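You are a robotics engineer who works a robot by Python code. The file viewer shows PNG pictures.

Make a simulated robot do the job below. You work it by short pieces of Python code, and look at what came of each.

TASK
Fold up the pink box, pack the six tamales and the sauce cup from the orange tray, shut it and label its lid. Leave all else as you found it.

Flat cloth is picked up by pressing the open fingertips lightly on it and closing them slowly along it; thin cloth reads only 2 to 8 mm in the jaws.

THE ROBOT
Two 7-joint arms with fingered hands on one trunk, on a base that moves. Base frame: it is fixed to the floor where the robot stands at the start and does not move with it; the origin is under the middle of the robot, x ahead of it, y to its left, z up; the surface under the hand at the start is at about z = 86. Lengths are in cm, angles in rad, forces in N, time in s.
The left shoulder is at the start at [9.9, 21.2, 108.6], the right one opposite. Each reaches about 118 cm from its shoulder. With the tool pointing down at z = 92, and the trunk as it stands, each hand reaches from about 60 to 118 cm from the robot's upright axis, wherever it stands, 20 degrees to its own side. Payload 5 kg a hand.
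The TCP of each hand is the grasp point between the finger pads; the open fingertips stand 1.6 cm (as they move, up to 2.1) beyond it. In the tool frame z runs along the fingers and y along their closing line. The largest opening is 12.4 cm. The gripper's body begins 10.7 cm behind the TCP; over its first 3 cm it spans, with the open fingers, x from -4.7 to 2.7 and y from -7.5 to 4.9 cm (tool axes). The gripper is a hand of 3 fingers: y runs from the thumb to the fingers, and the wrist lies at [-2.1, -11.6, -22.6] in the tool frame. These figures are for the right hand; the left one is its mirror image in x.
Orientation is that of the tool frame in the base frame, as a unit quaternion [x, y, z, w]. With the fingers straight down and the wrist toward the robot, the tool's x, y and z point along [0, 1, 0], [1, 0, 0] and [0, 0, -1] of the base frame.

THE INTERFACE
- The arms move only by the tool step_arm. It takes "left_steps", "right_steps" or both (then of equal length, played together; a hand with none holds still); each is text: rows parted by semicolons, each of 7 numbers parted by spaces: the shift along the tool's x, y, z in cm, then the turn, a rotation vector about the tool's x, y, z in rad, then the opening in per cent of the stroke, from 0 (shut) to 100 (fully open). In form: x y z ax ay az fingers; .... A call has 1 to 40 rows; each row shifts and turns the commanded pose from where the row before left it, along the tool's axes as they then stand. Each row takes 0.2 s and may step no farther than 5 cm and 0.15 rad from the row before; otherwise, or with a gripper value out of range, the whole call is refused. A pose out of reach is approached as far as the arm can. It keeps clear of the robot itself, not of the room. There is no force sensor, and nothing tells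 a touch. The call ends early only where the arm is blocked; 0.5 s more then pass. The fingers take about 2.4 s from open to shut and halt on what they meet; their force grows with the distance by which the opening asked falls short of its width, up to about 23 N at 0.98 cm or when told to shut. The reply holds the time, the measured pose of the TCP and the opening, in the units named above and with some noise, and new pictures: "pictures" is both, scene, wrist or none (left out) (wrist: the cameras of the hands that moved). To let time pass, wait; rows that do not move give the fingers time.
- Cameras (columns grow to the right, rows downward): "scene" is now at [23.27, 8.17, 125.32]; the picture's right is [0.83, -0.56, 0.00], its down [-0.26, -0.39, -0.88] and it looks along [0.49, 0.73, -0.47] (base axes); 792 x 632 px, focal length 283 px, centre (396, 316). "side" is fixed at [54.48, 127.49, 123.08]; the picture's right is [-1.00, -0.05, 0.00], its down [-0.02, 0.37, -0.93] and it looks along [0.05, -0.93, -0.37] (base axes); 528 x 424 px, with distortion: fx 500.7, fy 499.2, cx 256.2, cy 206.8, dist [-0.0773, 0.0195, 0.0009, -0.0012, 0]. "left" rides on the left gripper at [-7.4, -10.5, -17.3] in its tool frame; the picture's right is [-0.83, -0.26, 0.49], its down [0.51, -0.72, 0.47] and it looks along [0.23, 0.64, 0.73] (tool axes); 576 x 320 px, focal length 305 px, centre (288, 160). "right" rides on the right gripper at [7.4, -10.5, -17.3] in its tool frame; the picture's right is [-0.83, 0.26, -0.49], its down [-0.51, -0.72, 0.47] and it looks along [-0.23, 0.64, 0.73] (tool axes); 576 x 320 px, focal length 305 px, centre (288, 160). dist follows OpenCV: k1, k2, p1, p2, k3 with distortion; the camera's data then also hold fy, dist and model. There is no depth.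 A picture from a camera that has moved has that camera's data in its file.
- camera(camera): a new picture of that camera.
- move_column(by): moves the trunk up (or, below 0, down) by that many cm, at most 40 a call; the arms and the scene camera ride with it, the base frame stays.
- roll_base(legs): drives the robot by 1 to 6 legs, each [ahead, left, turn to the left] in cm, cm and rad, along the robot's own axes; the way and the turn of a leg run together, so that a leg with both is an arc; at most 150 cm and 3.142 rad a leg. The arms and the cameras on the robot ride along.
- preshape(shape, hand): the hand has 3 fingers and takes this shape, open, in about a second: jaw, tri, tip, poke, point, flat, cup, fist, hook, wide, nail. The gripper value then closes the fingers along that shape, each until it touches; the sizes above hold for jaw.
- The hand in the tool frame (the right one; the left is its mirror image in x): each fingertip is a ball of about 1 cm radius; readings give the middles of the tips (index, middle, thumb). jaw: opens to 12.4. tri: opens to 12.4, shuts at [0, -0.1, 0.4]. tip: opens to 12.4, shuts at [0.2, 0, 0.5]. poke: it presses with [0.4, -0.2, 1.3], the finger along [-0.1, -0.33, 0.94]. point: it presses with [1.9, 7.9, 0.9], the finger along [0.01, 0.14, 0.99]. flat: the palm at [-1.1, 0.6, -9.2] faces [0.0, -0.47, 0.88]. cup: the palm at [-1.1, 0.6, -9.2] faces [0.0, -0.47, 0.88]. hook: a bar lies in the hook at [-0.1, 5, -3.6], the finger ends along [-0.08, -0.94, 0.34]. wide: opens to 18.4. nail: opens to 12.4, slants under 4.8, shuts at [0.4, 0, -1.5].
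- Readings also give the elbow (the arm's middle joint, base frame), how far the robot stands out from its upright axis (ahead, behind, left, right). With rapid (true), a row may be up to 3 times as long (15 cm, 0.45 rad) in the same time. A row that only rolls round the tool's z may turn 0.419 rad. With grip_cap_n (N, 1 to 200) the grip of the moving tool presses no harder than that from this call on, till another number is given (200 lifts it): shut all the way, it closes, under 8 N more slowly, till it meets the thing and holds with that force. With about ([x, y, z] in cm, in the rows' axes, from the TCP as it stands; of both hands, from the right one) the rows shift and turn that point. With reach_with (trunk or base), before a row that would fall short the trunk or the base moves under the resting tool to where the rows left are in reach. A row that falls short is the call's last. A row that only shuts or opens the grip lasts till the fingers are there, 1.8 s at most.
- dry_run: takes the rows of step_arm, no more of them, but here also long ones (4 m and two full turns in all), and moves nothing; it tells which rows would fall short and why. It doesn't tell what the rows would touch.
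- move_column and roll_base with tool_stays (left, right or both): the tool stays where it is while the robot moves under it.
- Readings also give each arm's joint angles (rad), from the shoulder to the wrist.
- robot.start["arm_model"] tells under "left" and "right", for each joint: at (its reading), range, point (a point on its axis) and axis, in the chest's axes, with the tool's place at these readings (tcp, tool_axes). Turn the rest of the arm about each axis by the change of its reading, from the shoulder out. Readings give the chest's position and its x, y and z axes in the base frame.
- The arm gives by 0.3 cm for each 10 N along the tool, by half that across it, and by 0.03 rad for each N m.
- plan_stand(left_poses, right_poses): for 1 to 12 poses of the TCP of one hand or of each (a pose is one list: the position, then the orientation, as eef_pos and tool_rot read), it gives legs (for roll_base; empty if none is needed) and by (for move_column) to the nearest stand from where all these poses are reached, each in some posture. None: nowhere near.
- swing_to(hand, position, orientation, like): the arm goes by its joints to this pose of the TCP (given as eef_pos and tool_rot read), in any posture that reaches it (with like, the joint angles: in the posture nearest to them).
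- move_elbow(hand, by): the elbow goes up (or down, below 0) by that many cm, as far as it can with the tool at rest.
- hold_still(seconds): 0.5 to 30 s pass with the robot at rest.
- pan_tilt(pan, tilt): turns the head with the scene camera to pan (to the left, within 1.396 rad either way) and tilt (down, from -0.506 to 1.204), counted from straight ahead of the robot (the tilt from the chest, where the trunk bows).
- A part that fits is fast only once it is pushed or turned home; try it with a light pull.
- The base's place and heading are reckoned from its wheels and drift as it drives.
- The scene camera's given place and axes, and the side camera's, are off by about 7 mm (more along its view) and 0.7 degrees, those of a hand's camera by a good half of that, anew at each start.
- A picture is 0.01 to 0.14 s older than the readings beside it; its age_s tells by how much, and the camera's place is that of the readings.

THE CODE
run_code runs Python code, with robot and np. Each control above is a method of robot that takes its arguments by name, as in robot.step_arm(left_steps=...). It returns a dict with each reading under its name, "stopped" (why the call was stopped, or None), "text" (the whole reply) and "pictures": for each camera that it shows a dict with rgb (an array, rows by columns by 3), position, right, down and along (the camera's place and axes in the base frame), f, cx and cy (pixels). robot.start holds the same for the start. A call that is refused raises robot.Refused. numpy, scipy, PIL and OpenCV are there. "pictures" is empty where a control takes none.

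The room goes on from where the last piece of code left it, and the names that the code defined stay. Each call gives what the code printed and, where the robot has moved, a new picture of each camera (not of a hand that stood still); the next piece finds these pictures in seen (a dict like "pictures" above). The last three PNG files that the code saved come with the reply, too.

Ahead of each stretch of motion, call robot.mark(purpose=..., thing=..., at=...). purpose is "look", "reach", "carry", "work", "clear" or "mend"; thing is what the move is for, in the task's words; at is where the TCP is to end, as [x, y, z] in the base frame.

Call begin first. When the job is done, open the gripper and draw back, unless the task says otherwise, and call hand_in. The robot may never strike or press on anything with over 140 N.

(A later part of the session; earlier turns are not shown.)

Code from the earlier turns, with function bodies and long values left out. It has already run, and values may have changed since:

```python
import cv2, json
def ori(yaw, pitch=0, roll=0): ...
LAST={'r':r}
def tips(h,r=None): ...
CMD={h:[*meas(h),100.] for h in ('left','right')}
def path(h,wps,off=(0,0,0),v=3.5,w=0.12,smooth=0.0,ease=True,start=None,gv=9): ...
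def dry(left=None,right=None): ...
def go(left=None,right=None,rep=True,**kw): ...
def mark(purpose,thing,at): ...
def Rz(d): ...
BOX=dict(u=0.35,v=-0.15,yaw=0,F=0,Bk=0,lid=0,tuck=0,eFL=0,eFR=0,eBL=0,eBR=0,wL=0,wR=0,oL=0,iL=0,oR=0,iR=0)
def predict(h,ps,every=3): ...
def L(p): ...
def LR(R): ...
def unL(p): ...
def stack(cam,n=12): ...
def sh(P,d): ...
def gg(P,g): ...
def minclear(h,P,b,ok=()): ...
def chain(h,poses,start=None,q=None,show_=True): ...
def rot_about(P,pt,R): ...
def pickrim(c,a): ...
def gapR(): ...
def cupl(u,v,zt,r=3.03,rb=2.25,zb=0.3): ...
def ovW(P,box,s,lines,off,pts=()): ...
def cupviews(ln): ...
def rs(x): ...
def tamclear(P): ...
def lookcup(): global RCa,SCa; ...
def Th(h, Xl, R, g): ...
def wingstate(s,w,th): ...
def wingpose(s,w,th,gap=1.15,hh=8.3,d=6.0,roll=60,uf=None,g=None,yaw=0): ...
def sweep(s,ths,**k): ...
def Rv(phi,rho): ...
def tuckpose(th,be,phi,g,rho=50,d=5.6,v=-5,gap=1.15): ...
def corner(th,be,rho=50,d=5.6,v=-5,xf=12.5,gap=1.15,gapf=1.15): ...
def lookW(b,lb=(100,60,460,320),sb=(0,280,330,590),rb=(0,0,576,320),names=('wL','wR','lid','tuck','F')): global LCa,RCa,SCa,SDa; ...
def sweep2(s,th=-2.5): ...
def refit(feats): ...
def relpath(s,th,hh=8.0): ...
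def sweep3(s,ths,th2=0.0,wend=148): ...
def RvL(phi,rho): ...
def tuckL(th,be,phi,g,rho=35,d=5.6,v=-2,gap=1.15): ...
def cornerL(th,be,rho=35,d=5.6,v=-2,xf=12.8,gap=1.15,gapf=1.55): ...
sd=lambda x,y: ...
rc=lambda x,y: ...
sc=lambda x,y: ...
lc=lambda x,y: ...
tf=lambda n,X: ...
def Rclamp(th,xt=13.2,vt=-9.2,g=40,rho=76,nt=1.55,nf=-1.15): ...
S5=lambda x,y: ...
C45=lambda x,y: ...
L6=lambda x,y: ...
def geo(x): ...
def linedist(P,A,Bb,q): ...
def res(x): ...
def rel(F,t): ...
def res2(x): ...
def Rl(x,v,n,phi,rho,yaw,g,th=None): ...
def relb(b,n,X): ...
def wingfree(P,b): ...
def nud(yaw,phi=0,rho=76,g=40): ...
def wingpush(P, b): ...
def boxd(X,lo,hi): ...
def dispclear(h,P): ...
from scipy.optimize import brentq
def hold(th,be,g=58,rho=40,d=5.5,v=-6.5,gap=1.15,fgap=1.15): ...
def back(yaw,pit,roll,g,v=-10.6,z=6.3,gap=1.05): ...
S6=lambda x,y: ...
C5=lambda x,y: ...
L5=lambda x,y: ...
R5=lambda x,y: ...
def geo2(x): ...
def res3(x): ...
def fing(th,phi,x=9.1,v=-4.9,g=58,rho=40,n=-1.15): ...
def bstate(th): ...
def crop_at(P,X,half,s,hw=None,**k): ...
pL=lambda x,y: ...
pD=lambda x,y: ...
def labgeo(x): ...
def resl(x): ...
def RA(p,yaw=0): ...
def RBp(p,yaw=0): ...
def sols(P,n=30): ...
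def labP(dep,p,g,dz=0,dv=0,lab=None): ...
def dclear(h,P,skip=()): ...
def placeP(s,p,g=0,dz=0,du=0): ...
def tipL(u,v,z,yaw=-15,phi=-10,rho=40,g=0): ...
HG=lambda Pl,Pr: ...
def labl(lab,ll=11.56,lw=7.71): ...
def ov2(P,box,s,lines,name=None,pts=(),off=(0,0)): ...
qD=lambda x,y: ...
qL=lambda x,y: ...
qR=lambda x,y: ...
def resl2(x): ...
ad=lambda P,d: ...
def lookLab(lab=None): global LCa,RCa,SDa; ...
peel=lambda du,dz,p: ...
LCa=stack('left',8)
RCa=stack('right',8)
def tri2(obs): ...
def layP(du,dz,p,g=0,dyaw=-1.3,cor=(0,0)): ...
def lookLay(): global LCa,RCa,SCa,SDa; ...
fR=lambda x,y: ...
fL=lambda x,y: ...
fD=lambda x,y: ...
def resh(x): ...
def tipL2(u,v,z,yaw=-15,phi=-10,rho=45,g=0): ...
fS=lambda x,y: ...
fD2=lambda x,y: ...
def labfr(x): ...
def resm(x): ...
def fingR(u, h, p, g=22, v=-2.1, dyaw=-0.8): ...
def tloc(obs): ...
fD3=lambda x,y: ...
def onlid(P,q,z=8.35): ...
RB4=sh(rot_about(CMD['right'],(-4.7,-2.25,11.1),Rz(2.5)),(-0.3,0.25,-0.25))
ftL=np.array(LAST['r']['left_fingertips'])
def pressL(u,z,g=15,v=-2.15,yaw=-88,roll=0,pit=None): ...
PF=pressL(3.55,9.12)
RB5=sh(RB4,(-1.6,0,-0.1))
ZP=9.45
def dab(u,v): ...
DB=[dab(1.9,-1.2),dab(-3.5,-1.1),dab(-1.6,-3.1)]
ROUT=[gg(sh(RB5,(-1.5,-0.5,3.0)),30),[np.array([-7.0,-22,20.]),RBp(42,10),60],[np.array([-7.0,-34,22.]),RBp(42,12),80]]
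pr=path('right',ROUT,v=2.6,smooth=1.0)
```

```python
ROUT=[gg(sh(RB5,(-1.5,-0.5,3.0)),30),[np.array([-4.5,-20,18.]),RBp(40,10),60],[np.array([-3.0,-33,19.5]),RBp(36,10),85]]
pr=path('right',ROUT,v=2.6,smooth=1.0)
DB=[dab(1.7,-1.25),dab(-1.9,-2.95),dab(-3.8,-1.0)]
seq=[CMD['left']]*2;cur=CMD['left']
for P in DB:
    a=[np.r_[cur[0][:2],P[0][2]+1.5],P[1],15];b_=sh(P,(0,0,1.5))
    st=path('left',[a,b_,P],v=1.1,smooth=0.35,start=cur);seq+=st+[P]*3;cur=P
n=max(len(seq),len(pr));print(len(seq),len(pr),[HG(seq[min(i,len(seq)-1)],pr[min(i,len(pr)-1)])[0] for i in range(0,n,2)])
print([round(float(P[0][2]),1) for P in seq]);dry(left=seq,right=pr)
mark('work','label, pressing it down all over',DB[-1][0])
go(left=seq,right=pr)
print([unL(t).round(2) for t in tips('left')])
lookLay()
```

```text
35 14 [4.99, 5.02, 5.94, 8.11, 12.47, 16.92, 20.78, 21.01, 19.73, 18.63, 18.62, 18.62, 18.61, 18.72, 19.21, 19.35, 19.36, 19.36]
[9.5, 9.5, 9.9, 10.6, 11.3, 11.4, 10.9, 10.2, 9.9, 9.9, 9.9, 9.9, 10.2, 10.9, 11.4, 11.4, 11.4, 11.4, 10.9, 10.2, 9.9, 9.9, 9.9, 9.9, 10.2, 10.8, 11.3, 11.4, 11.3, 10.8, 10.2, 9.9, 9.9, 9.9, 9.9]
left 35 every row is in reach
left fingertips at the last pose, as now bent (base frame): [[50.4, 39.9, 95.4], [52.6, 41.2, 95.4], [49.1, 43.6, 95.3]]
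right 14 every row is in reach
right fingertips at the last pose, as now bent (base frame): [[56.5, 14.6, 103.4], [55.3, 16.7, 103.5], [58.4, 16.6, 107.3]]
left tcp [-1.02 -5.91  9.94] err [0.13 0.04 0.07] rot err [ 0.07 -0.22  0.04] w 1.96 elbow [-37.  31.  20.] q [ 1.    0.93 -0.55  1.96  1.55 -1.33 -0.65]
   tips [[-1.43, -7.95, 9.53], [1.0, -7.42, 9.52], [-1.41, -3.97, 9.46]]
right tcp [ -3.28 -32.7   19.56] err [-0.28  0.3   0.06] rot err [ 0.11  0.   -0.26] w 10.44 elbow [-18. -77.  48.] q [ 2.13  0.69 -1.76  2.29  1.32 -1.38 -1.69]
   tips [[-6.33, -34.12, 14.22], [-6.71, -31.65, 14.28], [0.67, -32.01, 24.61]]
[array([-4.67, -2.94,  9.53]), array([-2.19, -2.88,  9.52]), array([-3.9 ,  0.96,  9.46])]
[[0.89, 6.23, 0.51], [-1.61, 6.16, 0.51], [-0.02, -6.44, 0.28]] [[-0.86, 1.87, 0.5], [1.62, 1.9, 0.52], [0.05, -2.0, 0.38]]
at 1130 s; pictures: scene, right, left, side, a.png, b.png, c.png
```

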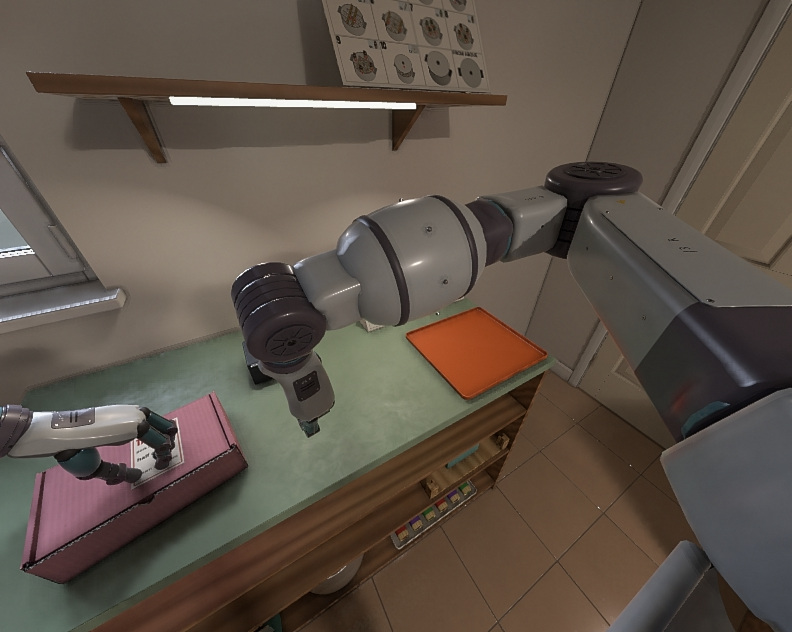

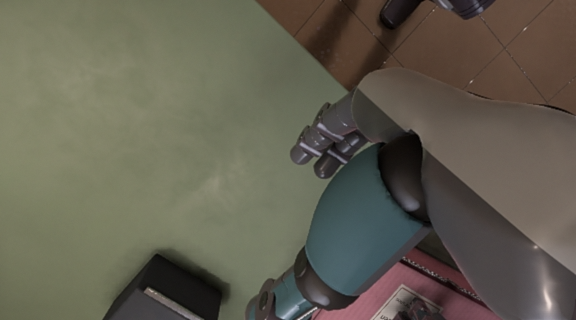

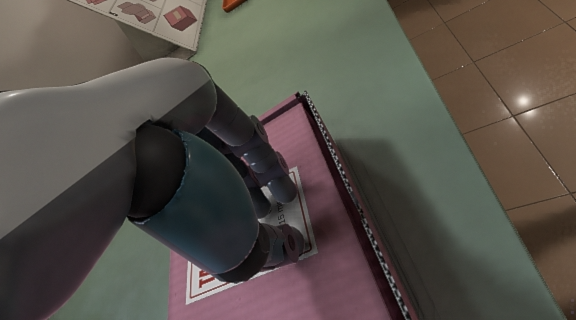

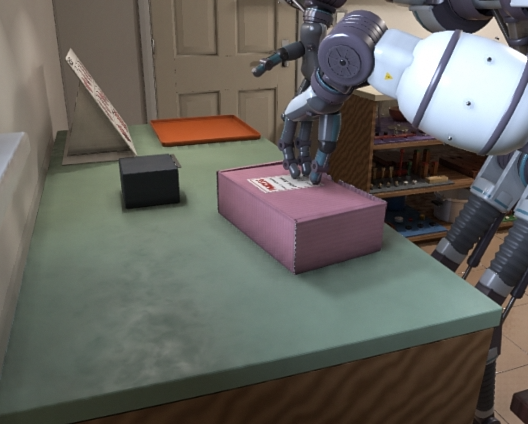

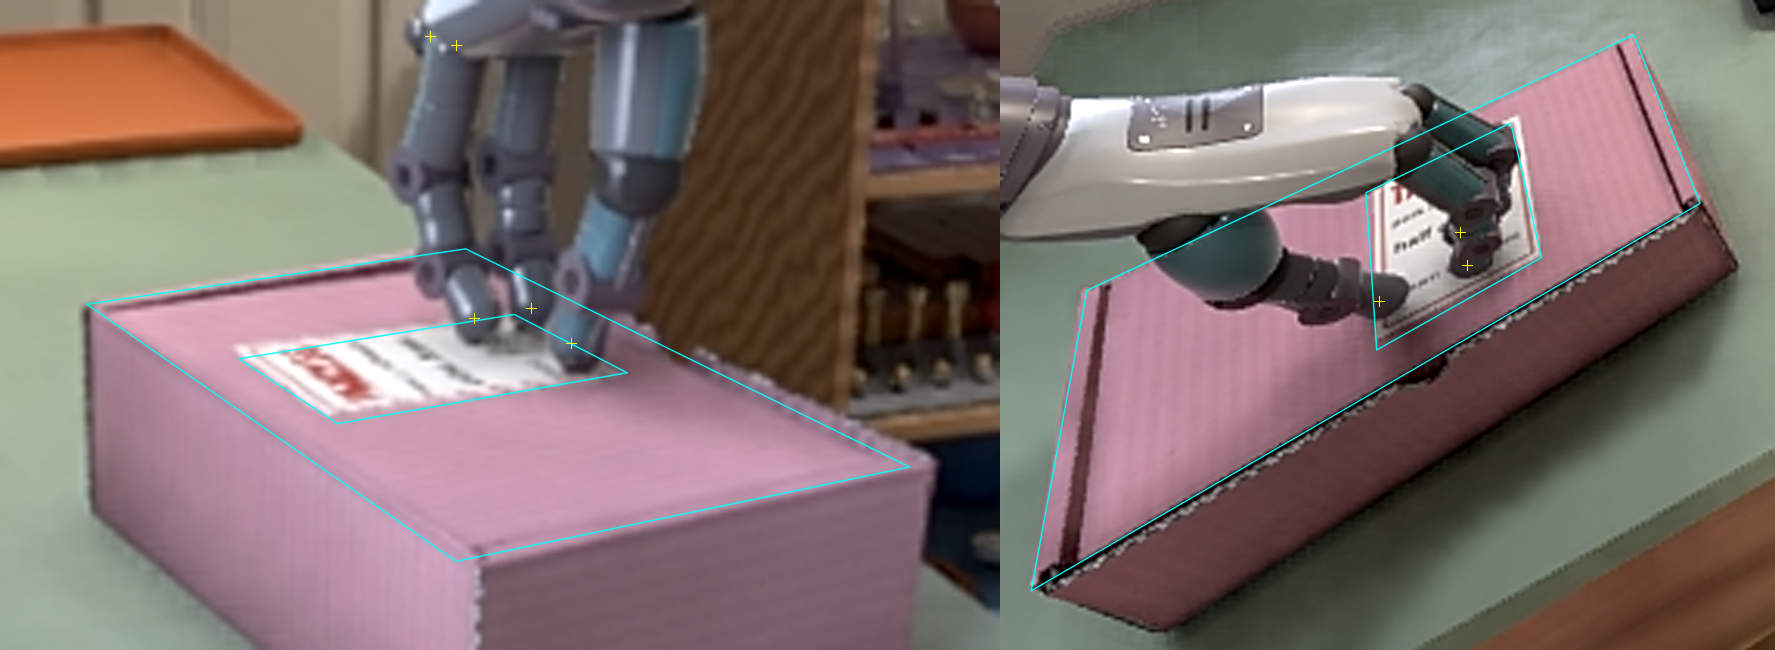

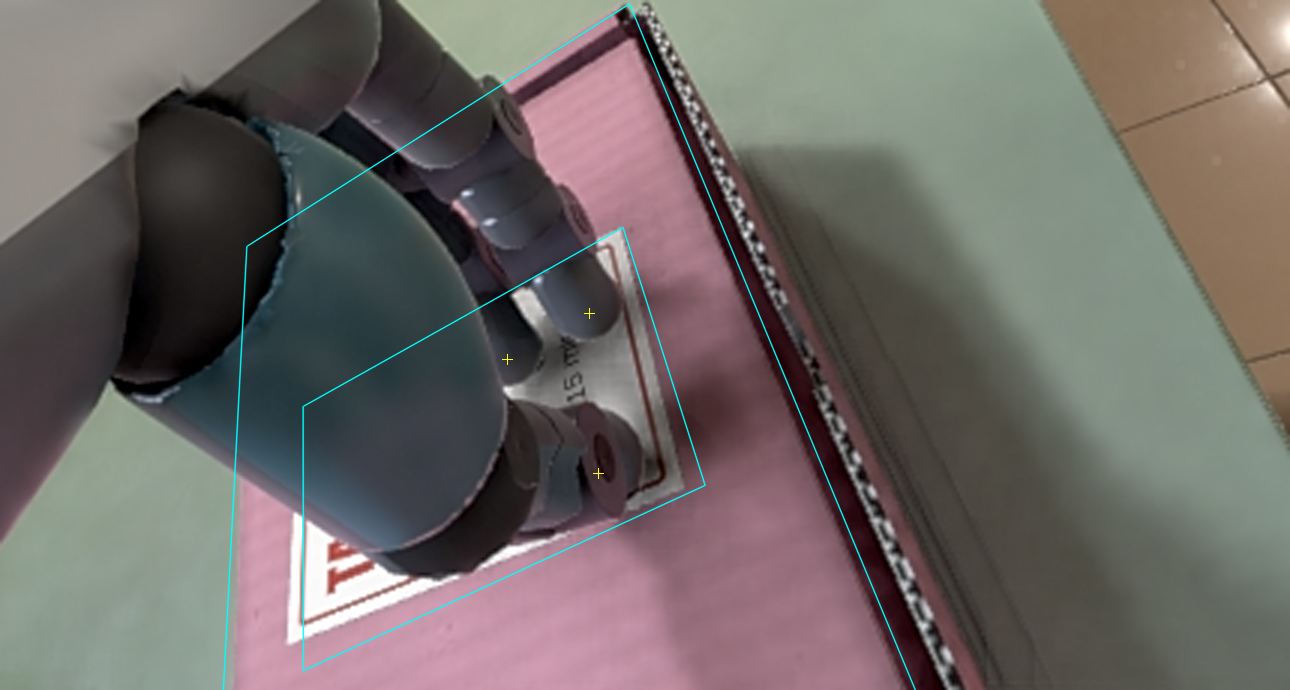

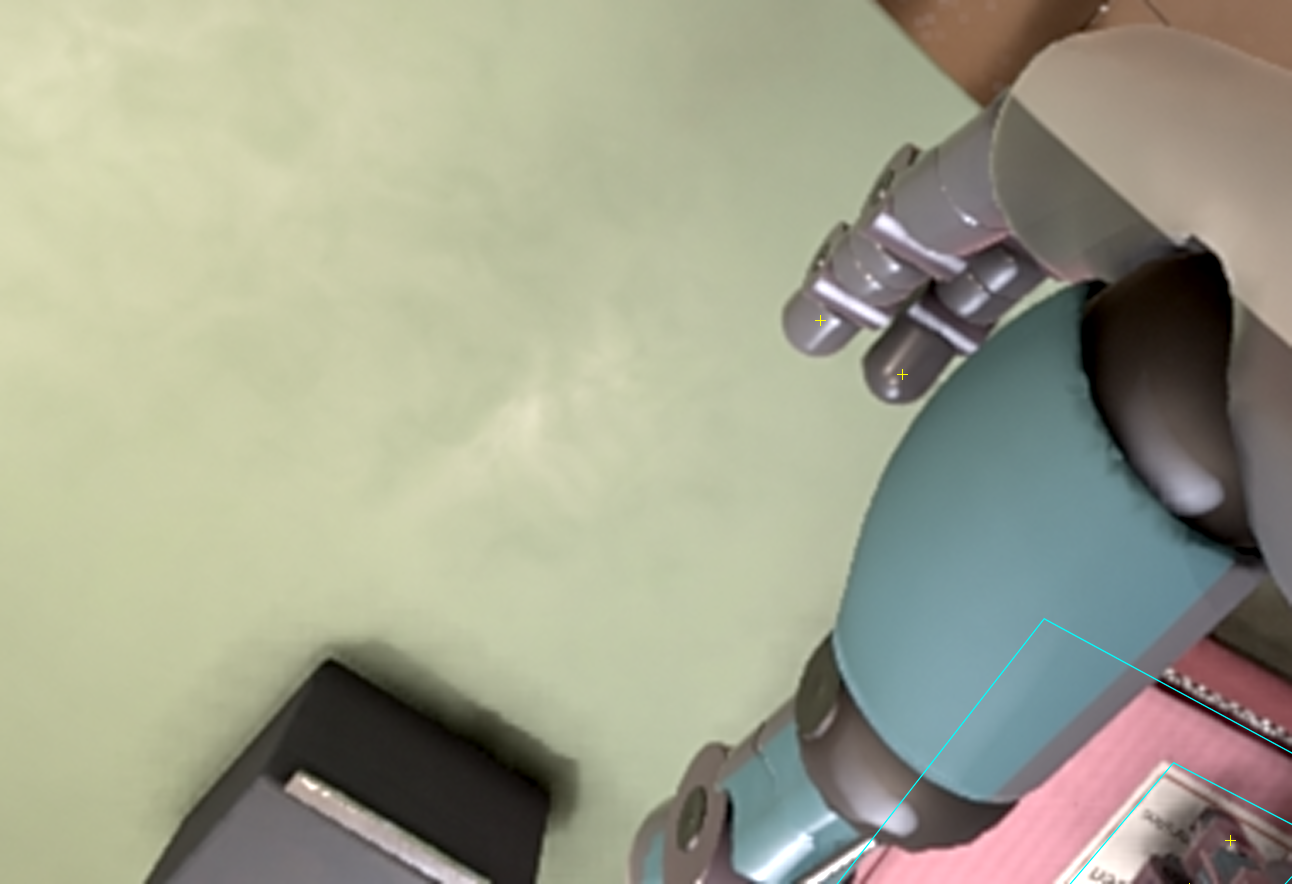

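```python
def dab2(u,v,over=0.45): return pressL(u,9.78+0.04*(u-3.7)-over,v=v,roll=2.2)
D3_=dab2(-3.8,-1.05)
mark('work','label, pressing it down all over',D3_[0])
go(left=path('left',[D3_],v=0.3)+[D3_]*2)
print([unL(t).round(2) for t in tips('left')])
for u,v in ((-1.9,-2.95),(1.7,-1.25)):
    P=dab2(u,v);cur=CMD['left']
    mark('work','label, pressing it down all over',P[0])
    go(left=path('left',[sh(cur,(0,0,1.4)),sh(P,(0,0,1.4)),P],v=1.1,smooth=0.35)+[P]*2)
    print([unL(t).round(2) for t in tips('left')])
lookLay()
```

```text
left tcp [-1.03 -5.94 10.03] err [0.13 0.07 0.59] rot err [ 0.64 -0.01  0.23] w 1.87 elbow [-37.  31.  19.] q [ 0.99  0.94 -0.55  1.98  1.52 -1.31 -0.65]
   tips [[-1.42, -7.97, 9.58], [1.0, -7.43, 9.66], [-1.51, -4.08, 9.57]]
[array([-4.67, -2.96,  9.58]), array([-2.19, -2.9 ,  9.66]), array([-4.01,  0.88,  9.57])]
left tcp [ 1.21 -7.55 10.16] err [ 0.14 -0.04  0.65] rot err [ 0.41 -0.    0.22] w 1.86 elbow [-35.  29.  19.] q [ 1.04  0.88 -0.58  1.93  1.49 -1.33 -0.64]
   tips [[0.82, -9.58, 9.72], [3.24, -9.05, 9.8], [0.77, -5.6, 9.63]]
[array([-2.78, -4.97,  9.72]), array([-0.3 , -4.91,  9.8 ]), array([-2.06, -1.06,  9.63])]
left tcp [ 4.37 -4.98 10.17] err [0.09 0.16 0.51] rot err [ 0.52 -0.01  0.22] w 1.99 elbow [-33.  29.  19.] q [ 1.08  0.86 -0.57  1.83  1.52 -1.36 -0.72]
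   tips [[3.98, -7.02, 9.72], [6.4, -6.48, 9.81], [3.96, -3.15, 9.78]]
[array([ 0.81, -3.06,  9.72]), array([ 3.29, -3.  ,  9.81]), array([1.53, 0.75, 9.78])]
[[0.89, 6.23, 0.51], [-1.61, 6.16, 0.51], [-0.02, -6.44, 0.28]] [[-0.86, 1.87, 0.5], [1.62, 1.9, 0.52], [0.0, -1.9, 0.3]]
at 1136 s; pictures: scene, left, side, a.png, b.png, c.png
```

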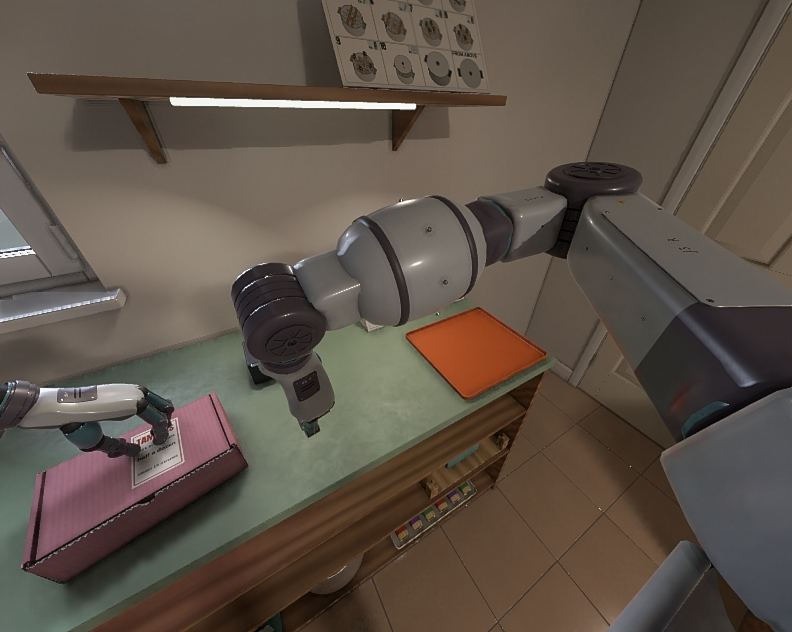

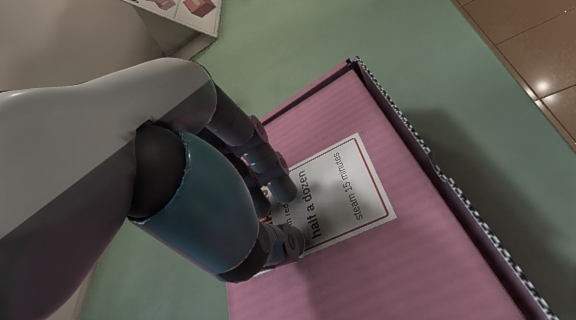

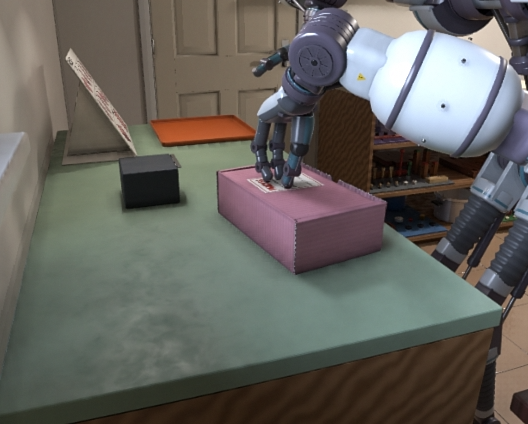

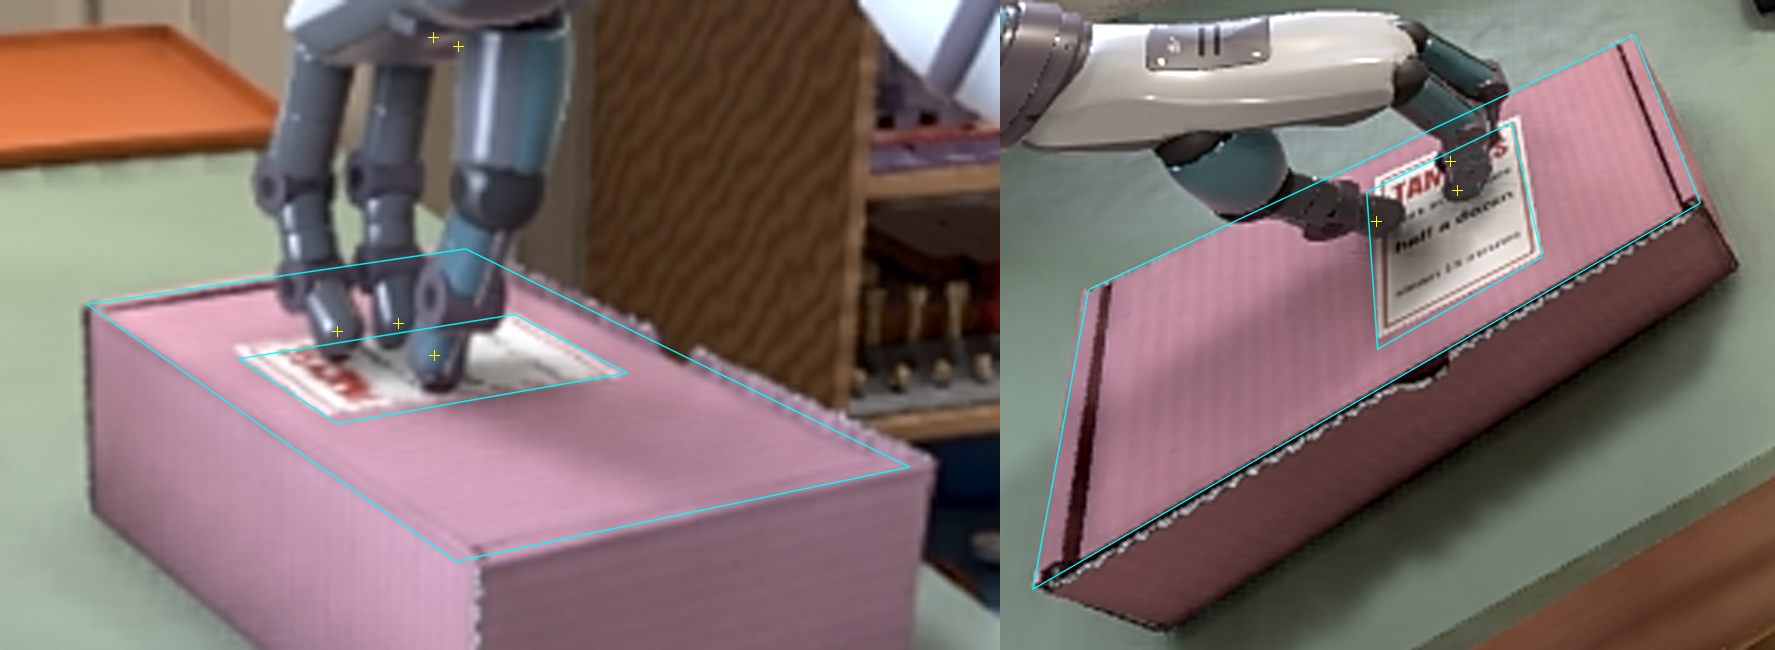

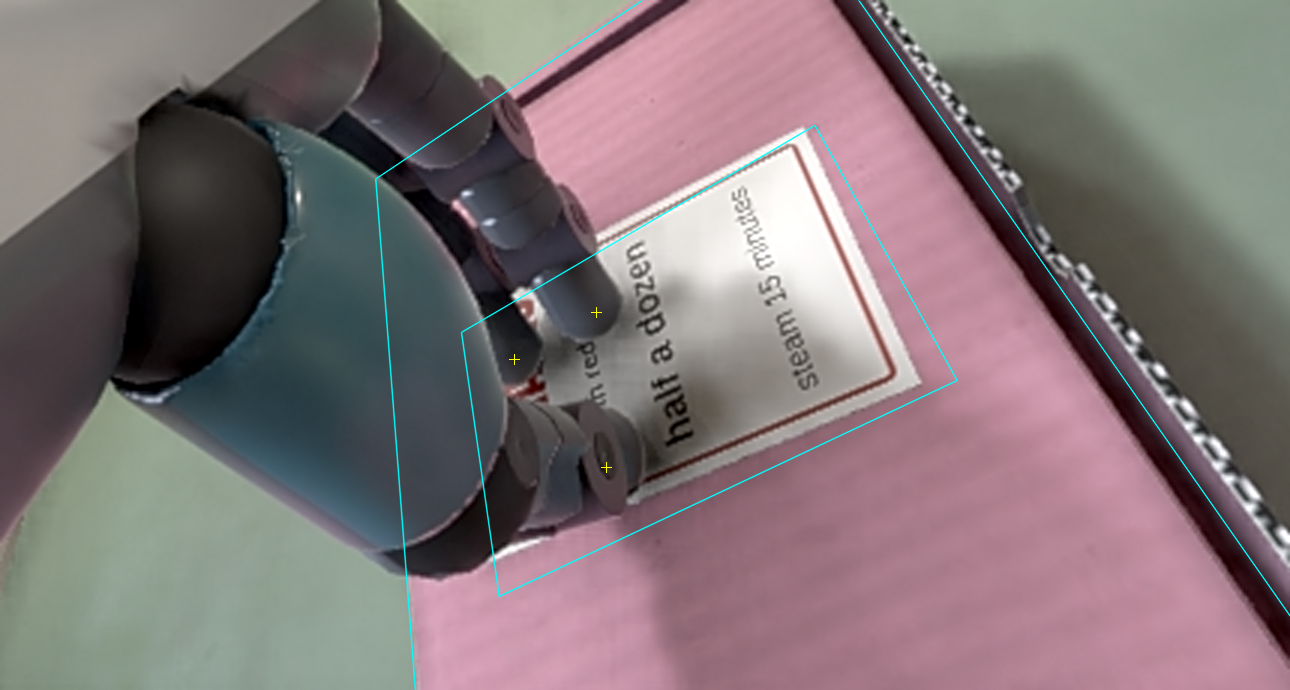

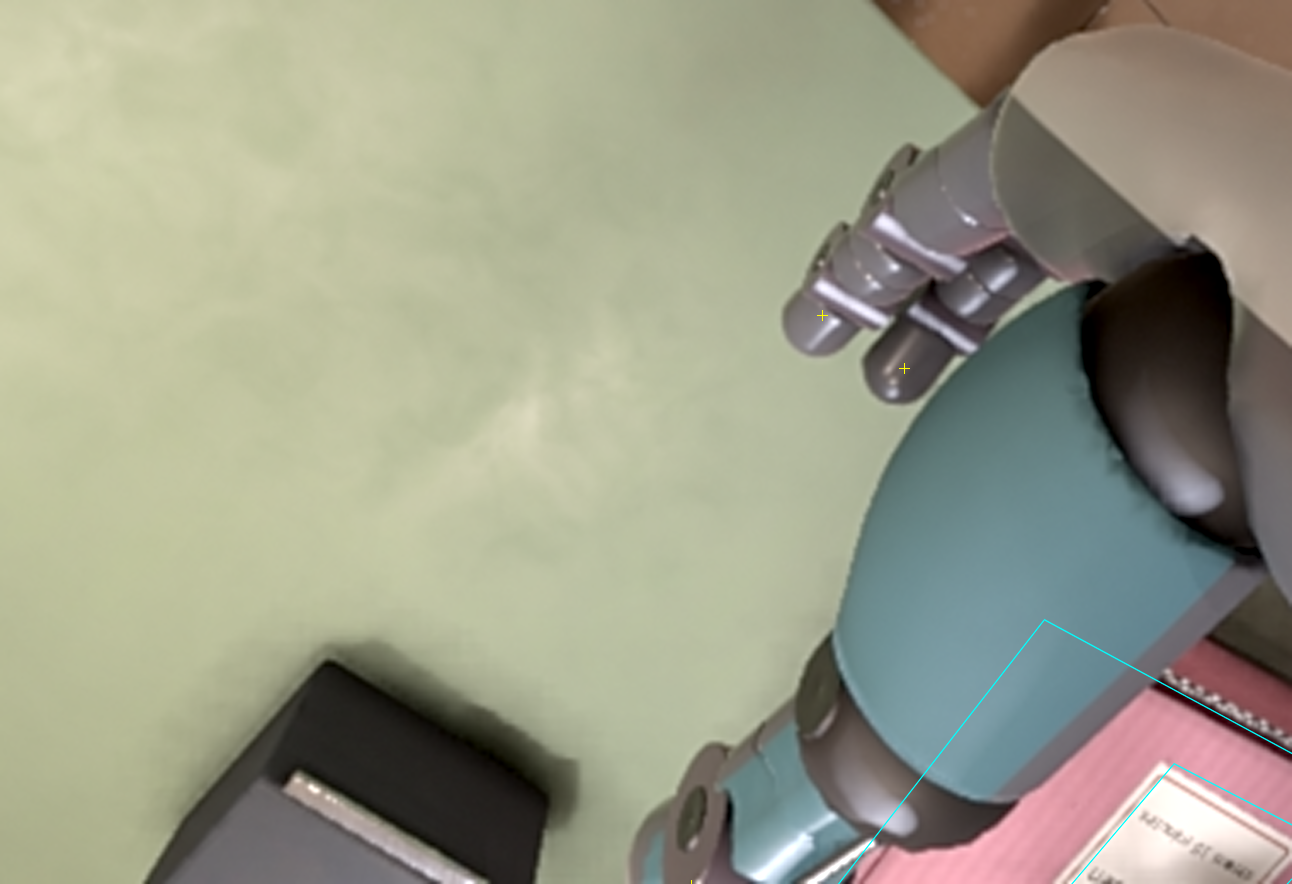

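```python
cur=CMD['left']
LOUT=[gg(sh(cur,(0,0,3.5)),20),[cur[0]+np.array([-1.5,6,9.]),cur[1],55],[cur[0]+np.array([-2.5,13,12.]),cur[1],85]]
pl5=path('left',LOUT,v=2.2,smooth=1.0);predict('left',pl5,4);dry(left=pl5)
mark('clear','pink box',LOUT[-1][0])
go(left=pl5)
SDa=stack('side',12);LCa=stack('left',12);SCa=stack('scene',12);RCa=stack('right',8)
ov2(SDa,(205,150,400,285),6,[],name='a.png');ov2(SCa,(0,370,260,590),5,[],name='b.png');ov2(LCa,(150,0,576,320),3,[],name='c.png');
```

```text
0 [ 4.3 -5.1 10.4] [ 1.08  0.87 -0.57  1.83  1.53 -1.36 -0.73] e 0.00 m 0.65 bulb,elb,wr [-8. 15. 28.] [-34.  29.  19.] [ 3.  8. 32.]
4 [ 3.4 -1.4 16.5] [ 1.12  0.93 -0.51  1.85  1.62 -1.43 -0.72] e 0.00 m 0.58 bulb,elb,wr [-9. 18. 33.] [-34.  31.  22.] [ 2. 11. 38.]
8 [ 2.1  5.8 20.8] [ 1.12  1.03 -0.43  1.81  1.74 -1.49 -0.79] e 0.00 m 0.52 bulb,elb,wr [-11.  24.  37.] [-37.  34.  25.] [ 0. 19. 43.]
10 [ 1.8  7.9 21.7] [ 1.11  1.06 -0.41  1.8   1.77 -1.5  -0.82] e 0.00 m 0.50 bulb,elb,wr [-11.  26.  38.] [-38.  35.  26.] [ 0. 21. 44.]
left 11 every row is in reach
left fingertips at the last pose, as now bent (base frame): [[48.7, 53.9, 107.2], [50.9, 55.2, 107.3], [47.5, 57.6, 107.2]]
left tcp [ 1.77  7.97 21.77] err [-0.02  0.12  0.11] rot err [-0.06 -0.09  0.21] w 6.95 elbow [-38.  35.  27.] q [ 1.11  1.07 -0.41  1.8   1.77 -1.5  -0.82]
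   tips [[1.96, 3.24, 21.48], [4.42, 3.82, 21.63], [0.76, 12.56, 21.09]]
at 1139 s; pictures: scene, left, side, a.png, b.png, c.png
```

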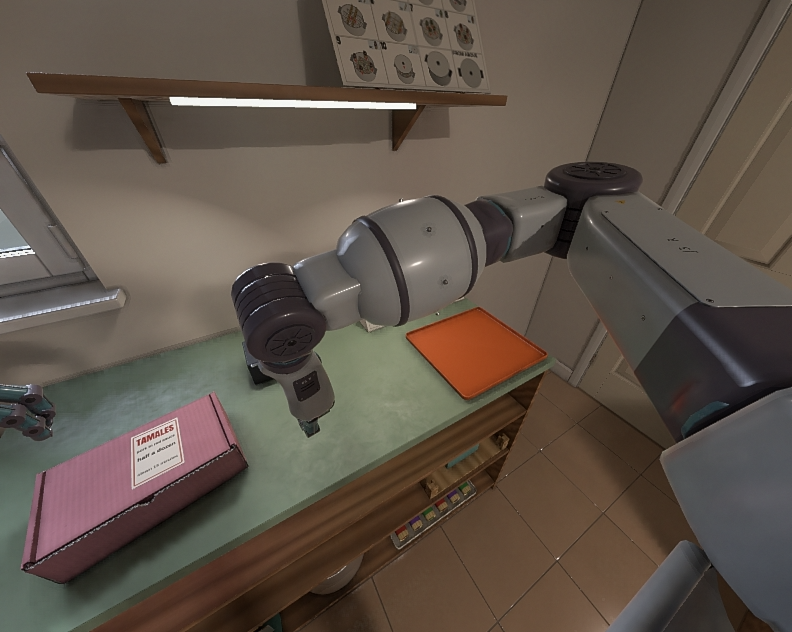

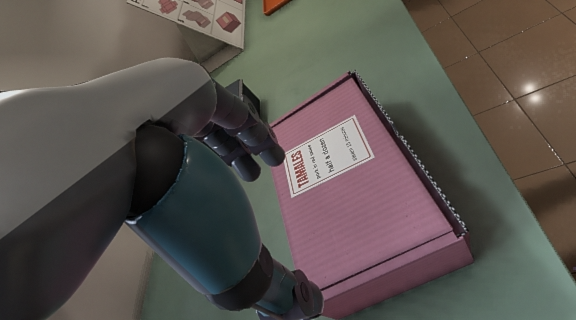

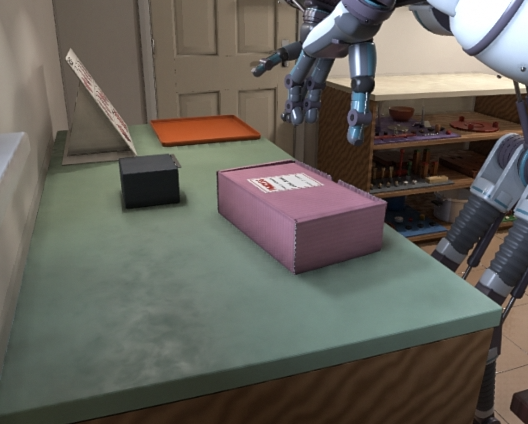

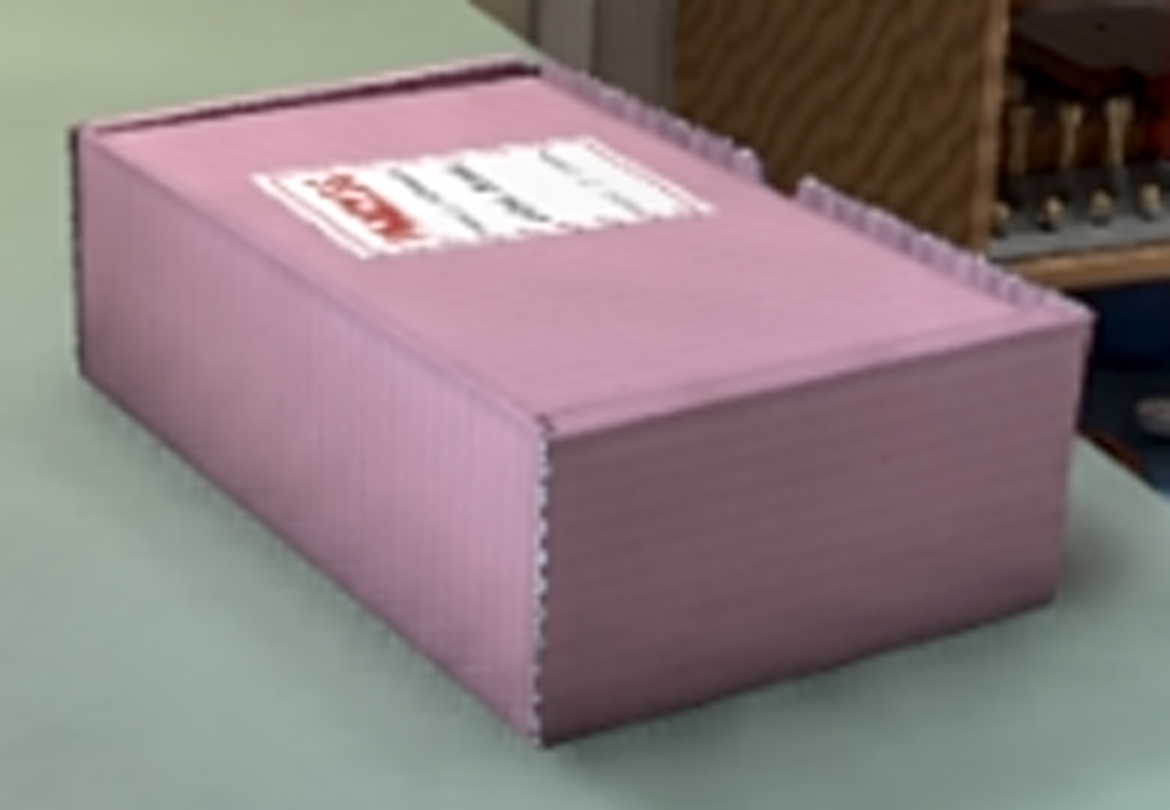

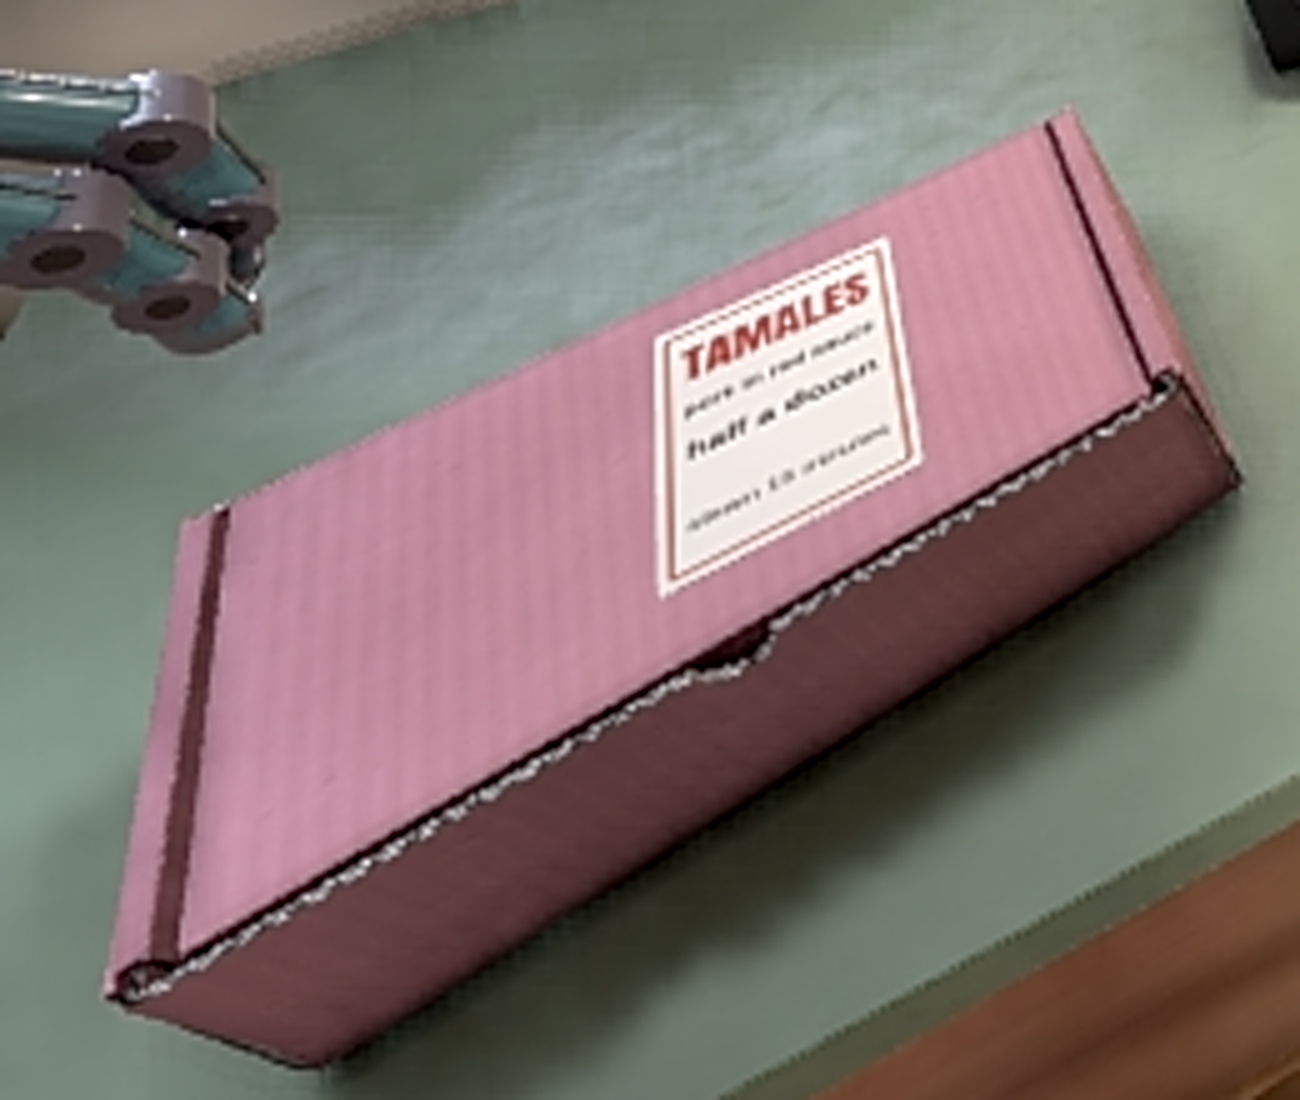

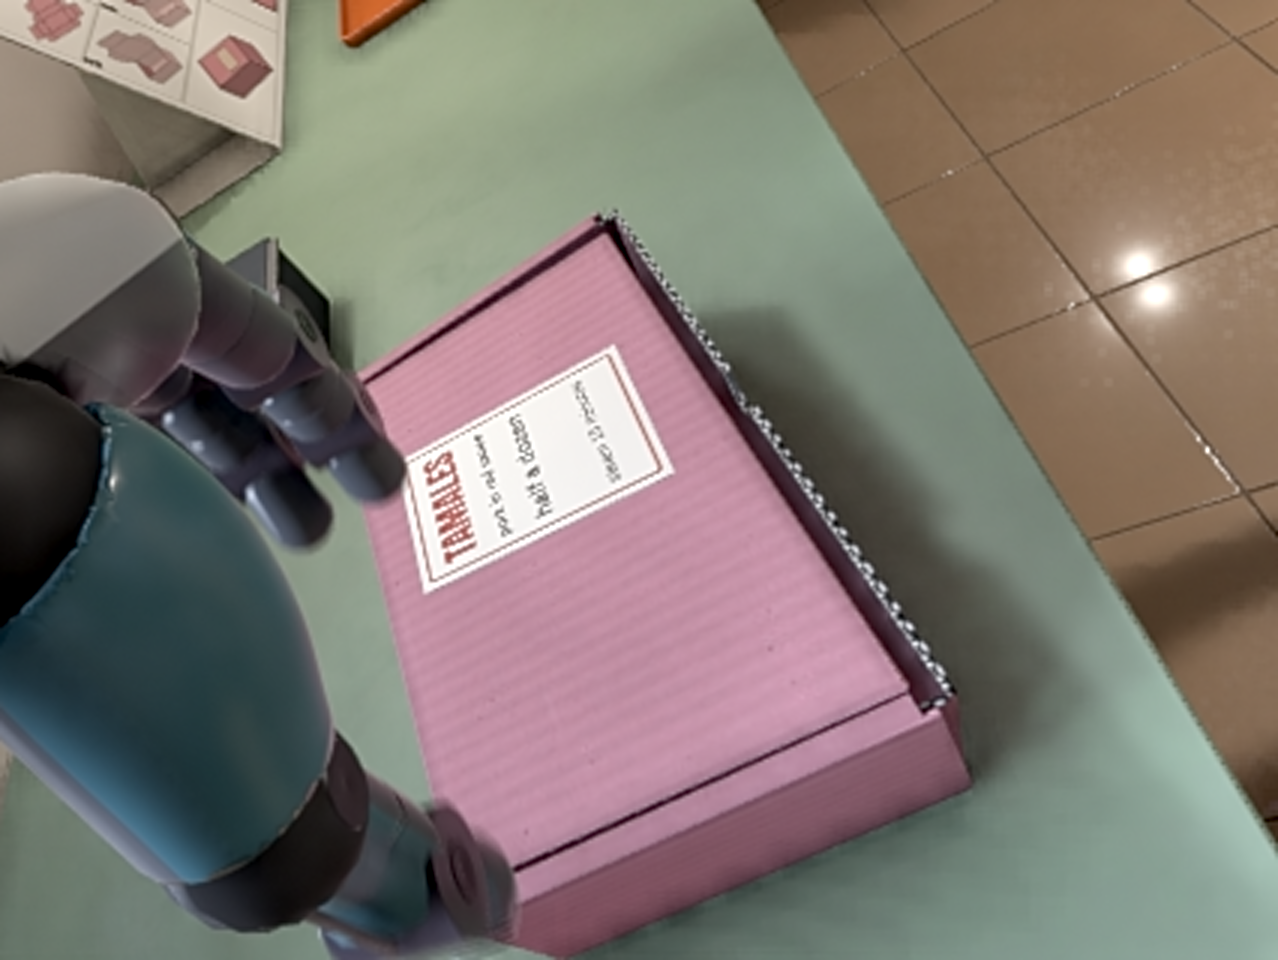

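```python
r=robot.hold_still(seconds=4);LAST['r']=r
S2=stack('scene',12);D2=stack('side',12)
print('change',np.abs(S2['rgb'][390:590,10:260].astype(float)-SCa['rgb'][390:590,10:260])[60:].mean().round(2),np.abs(D2['rgb'][160:275,215:390].astype(float)-SDa['rgb'][160:275,215:390]).mean().round(2))
Hm=cv2.getPerspectiveTransform(np.float32([(228,505),(1043,122),(1150,385),(178,960)]),np.float32([(8.1,12.65),(8.1,-12.65),(-8.1,-12.65),(-8.1,12.65)]))
q=cv2.perspectiveTransform(np.float32([[(655,337),(887,236),(922,463),(662,598)]]),Hm)[0];print(q.round(2),'centre',q.mean(0).round(2),'angle',np.degrees(np.arctan2(*((q[0]+q[1]-q[2]-q[3])[::-1]))).round(1))
print(r['left_gripper_width'],r['right_gripper_width'])
ov2(D2,(100,100,420,290),4,[],name='a.png');ov2(S2,(0,290,560,600),2.3,[],name='b.png');
```

```text
change 0.48 0.37
[[ 6.4   1.19]
 [ 5.82 -6.32]
 [-5.82 -5.54]
 [-5.31  1.85]] centre [ 0.27 -2.2 ] angle -3.5
10.53 10.44
at 1143 s; pictures: scene, left, side, a.png, b.png
```

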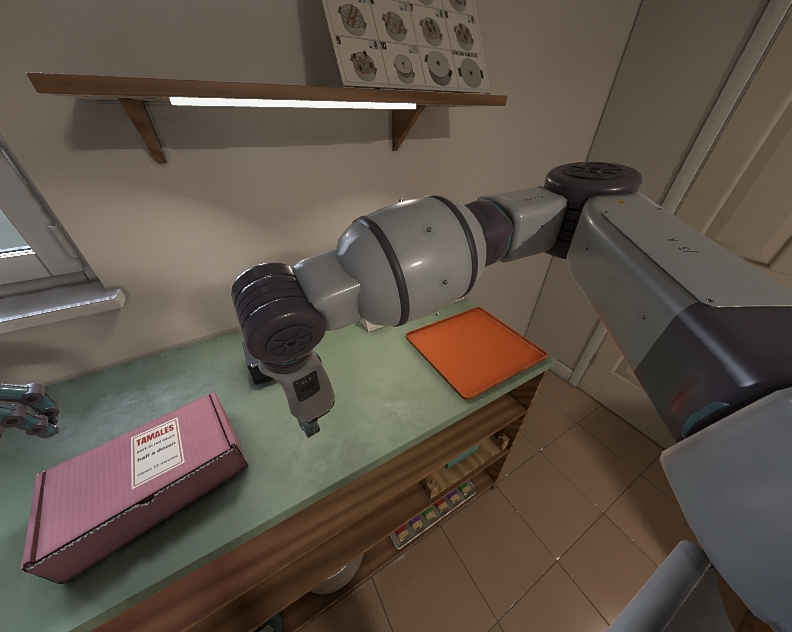

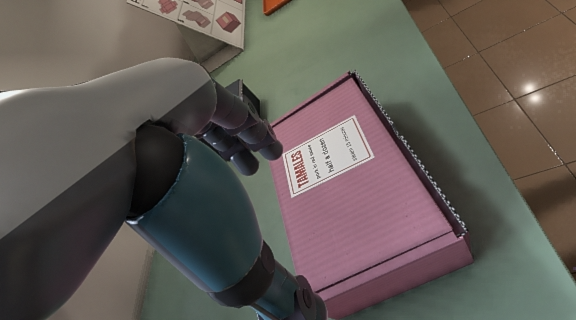

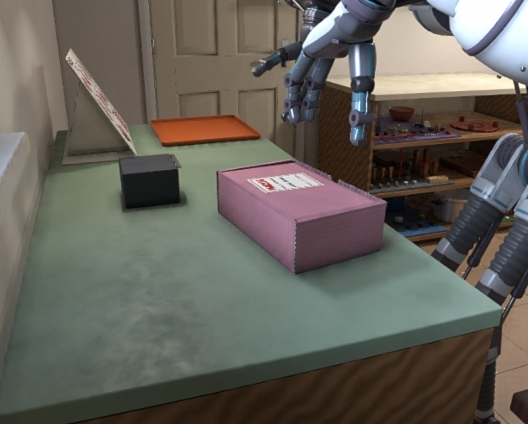

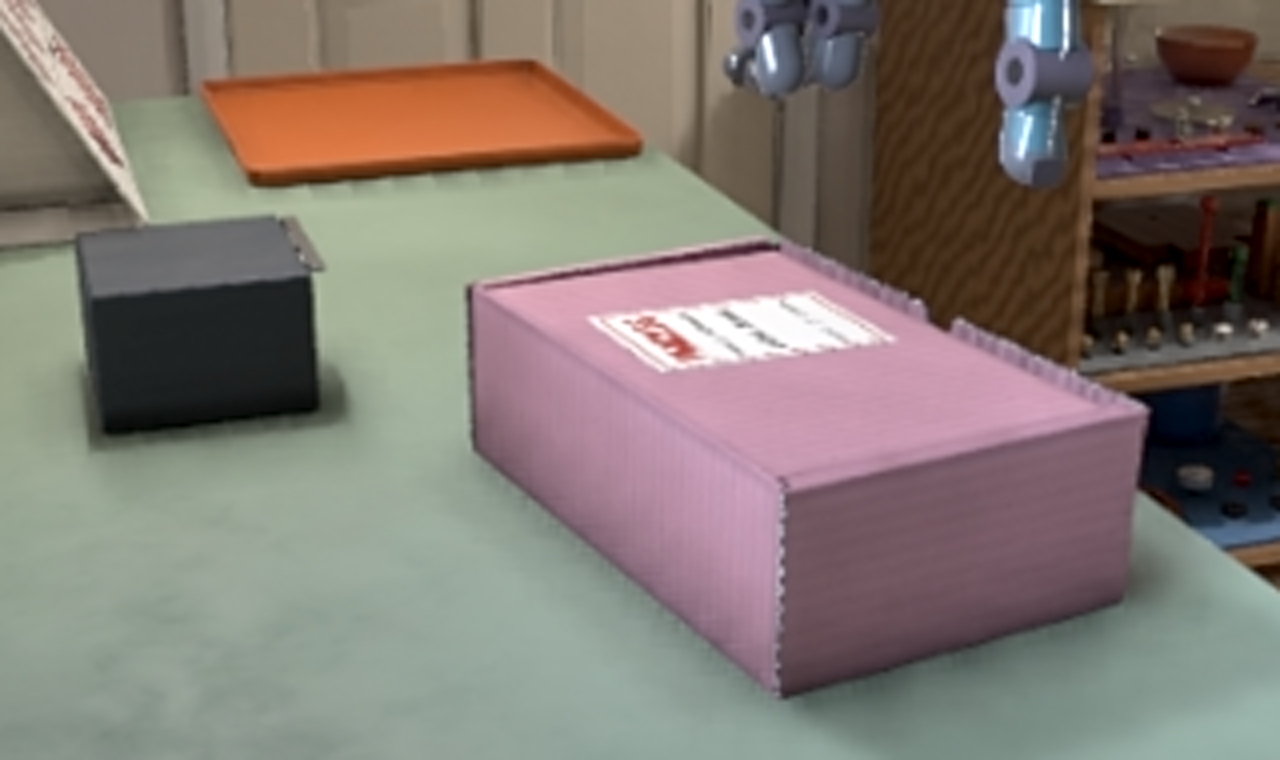

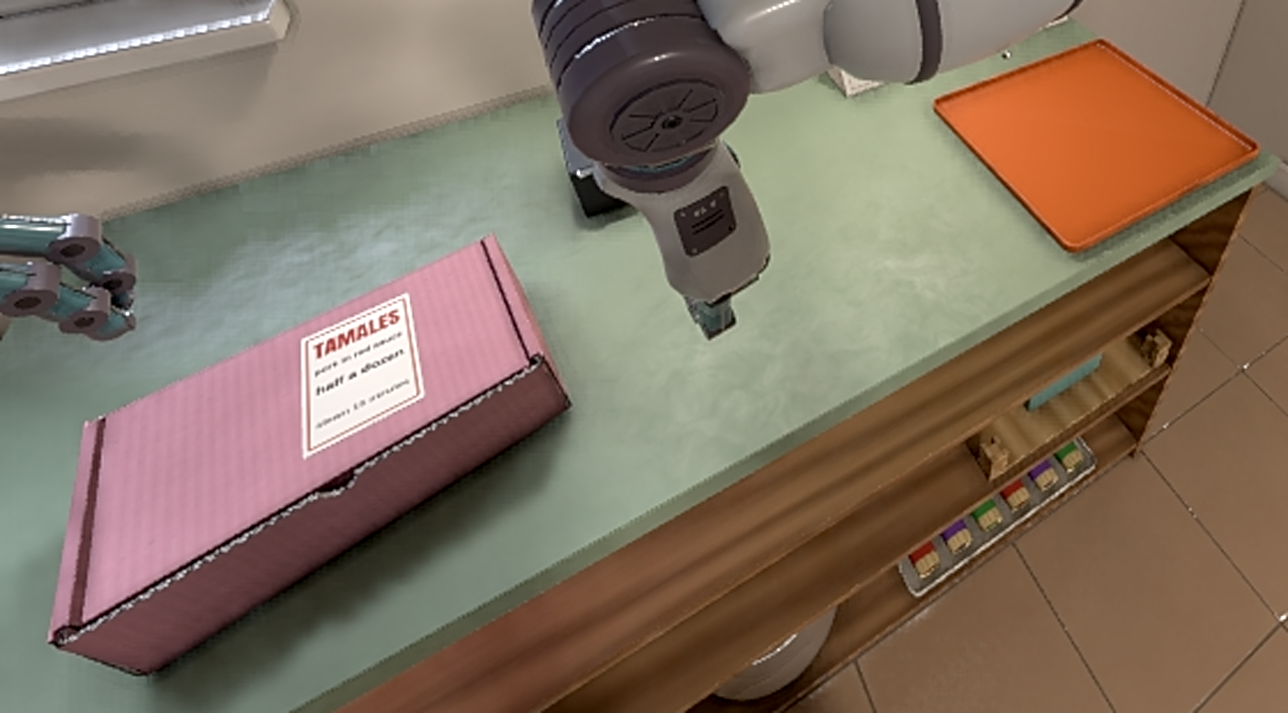

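Request:
hand_in()

```text
Handed in.
```

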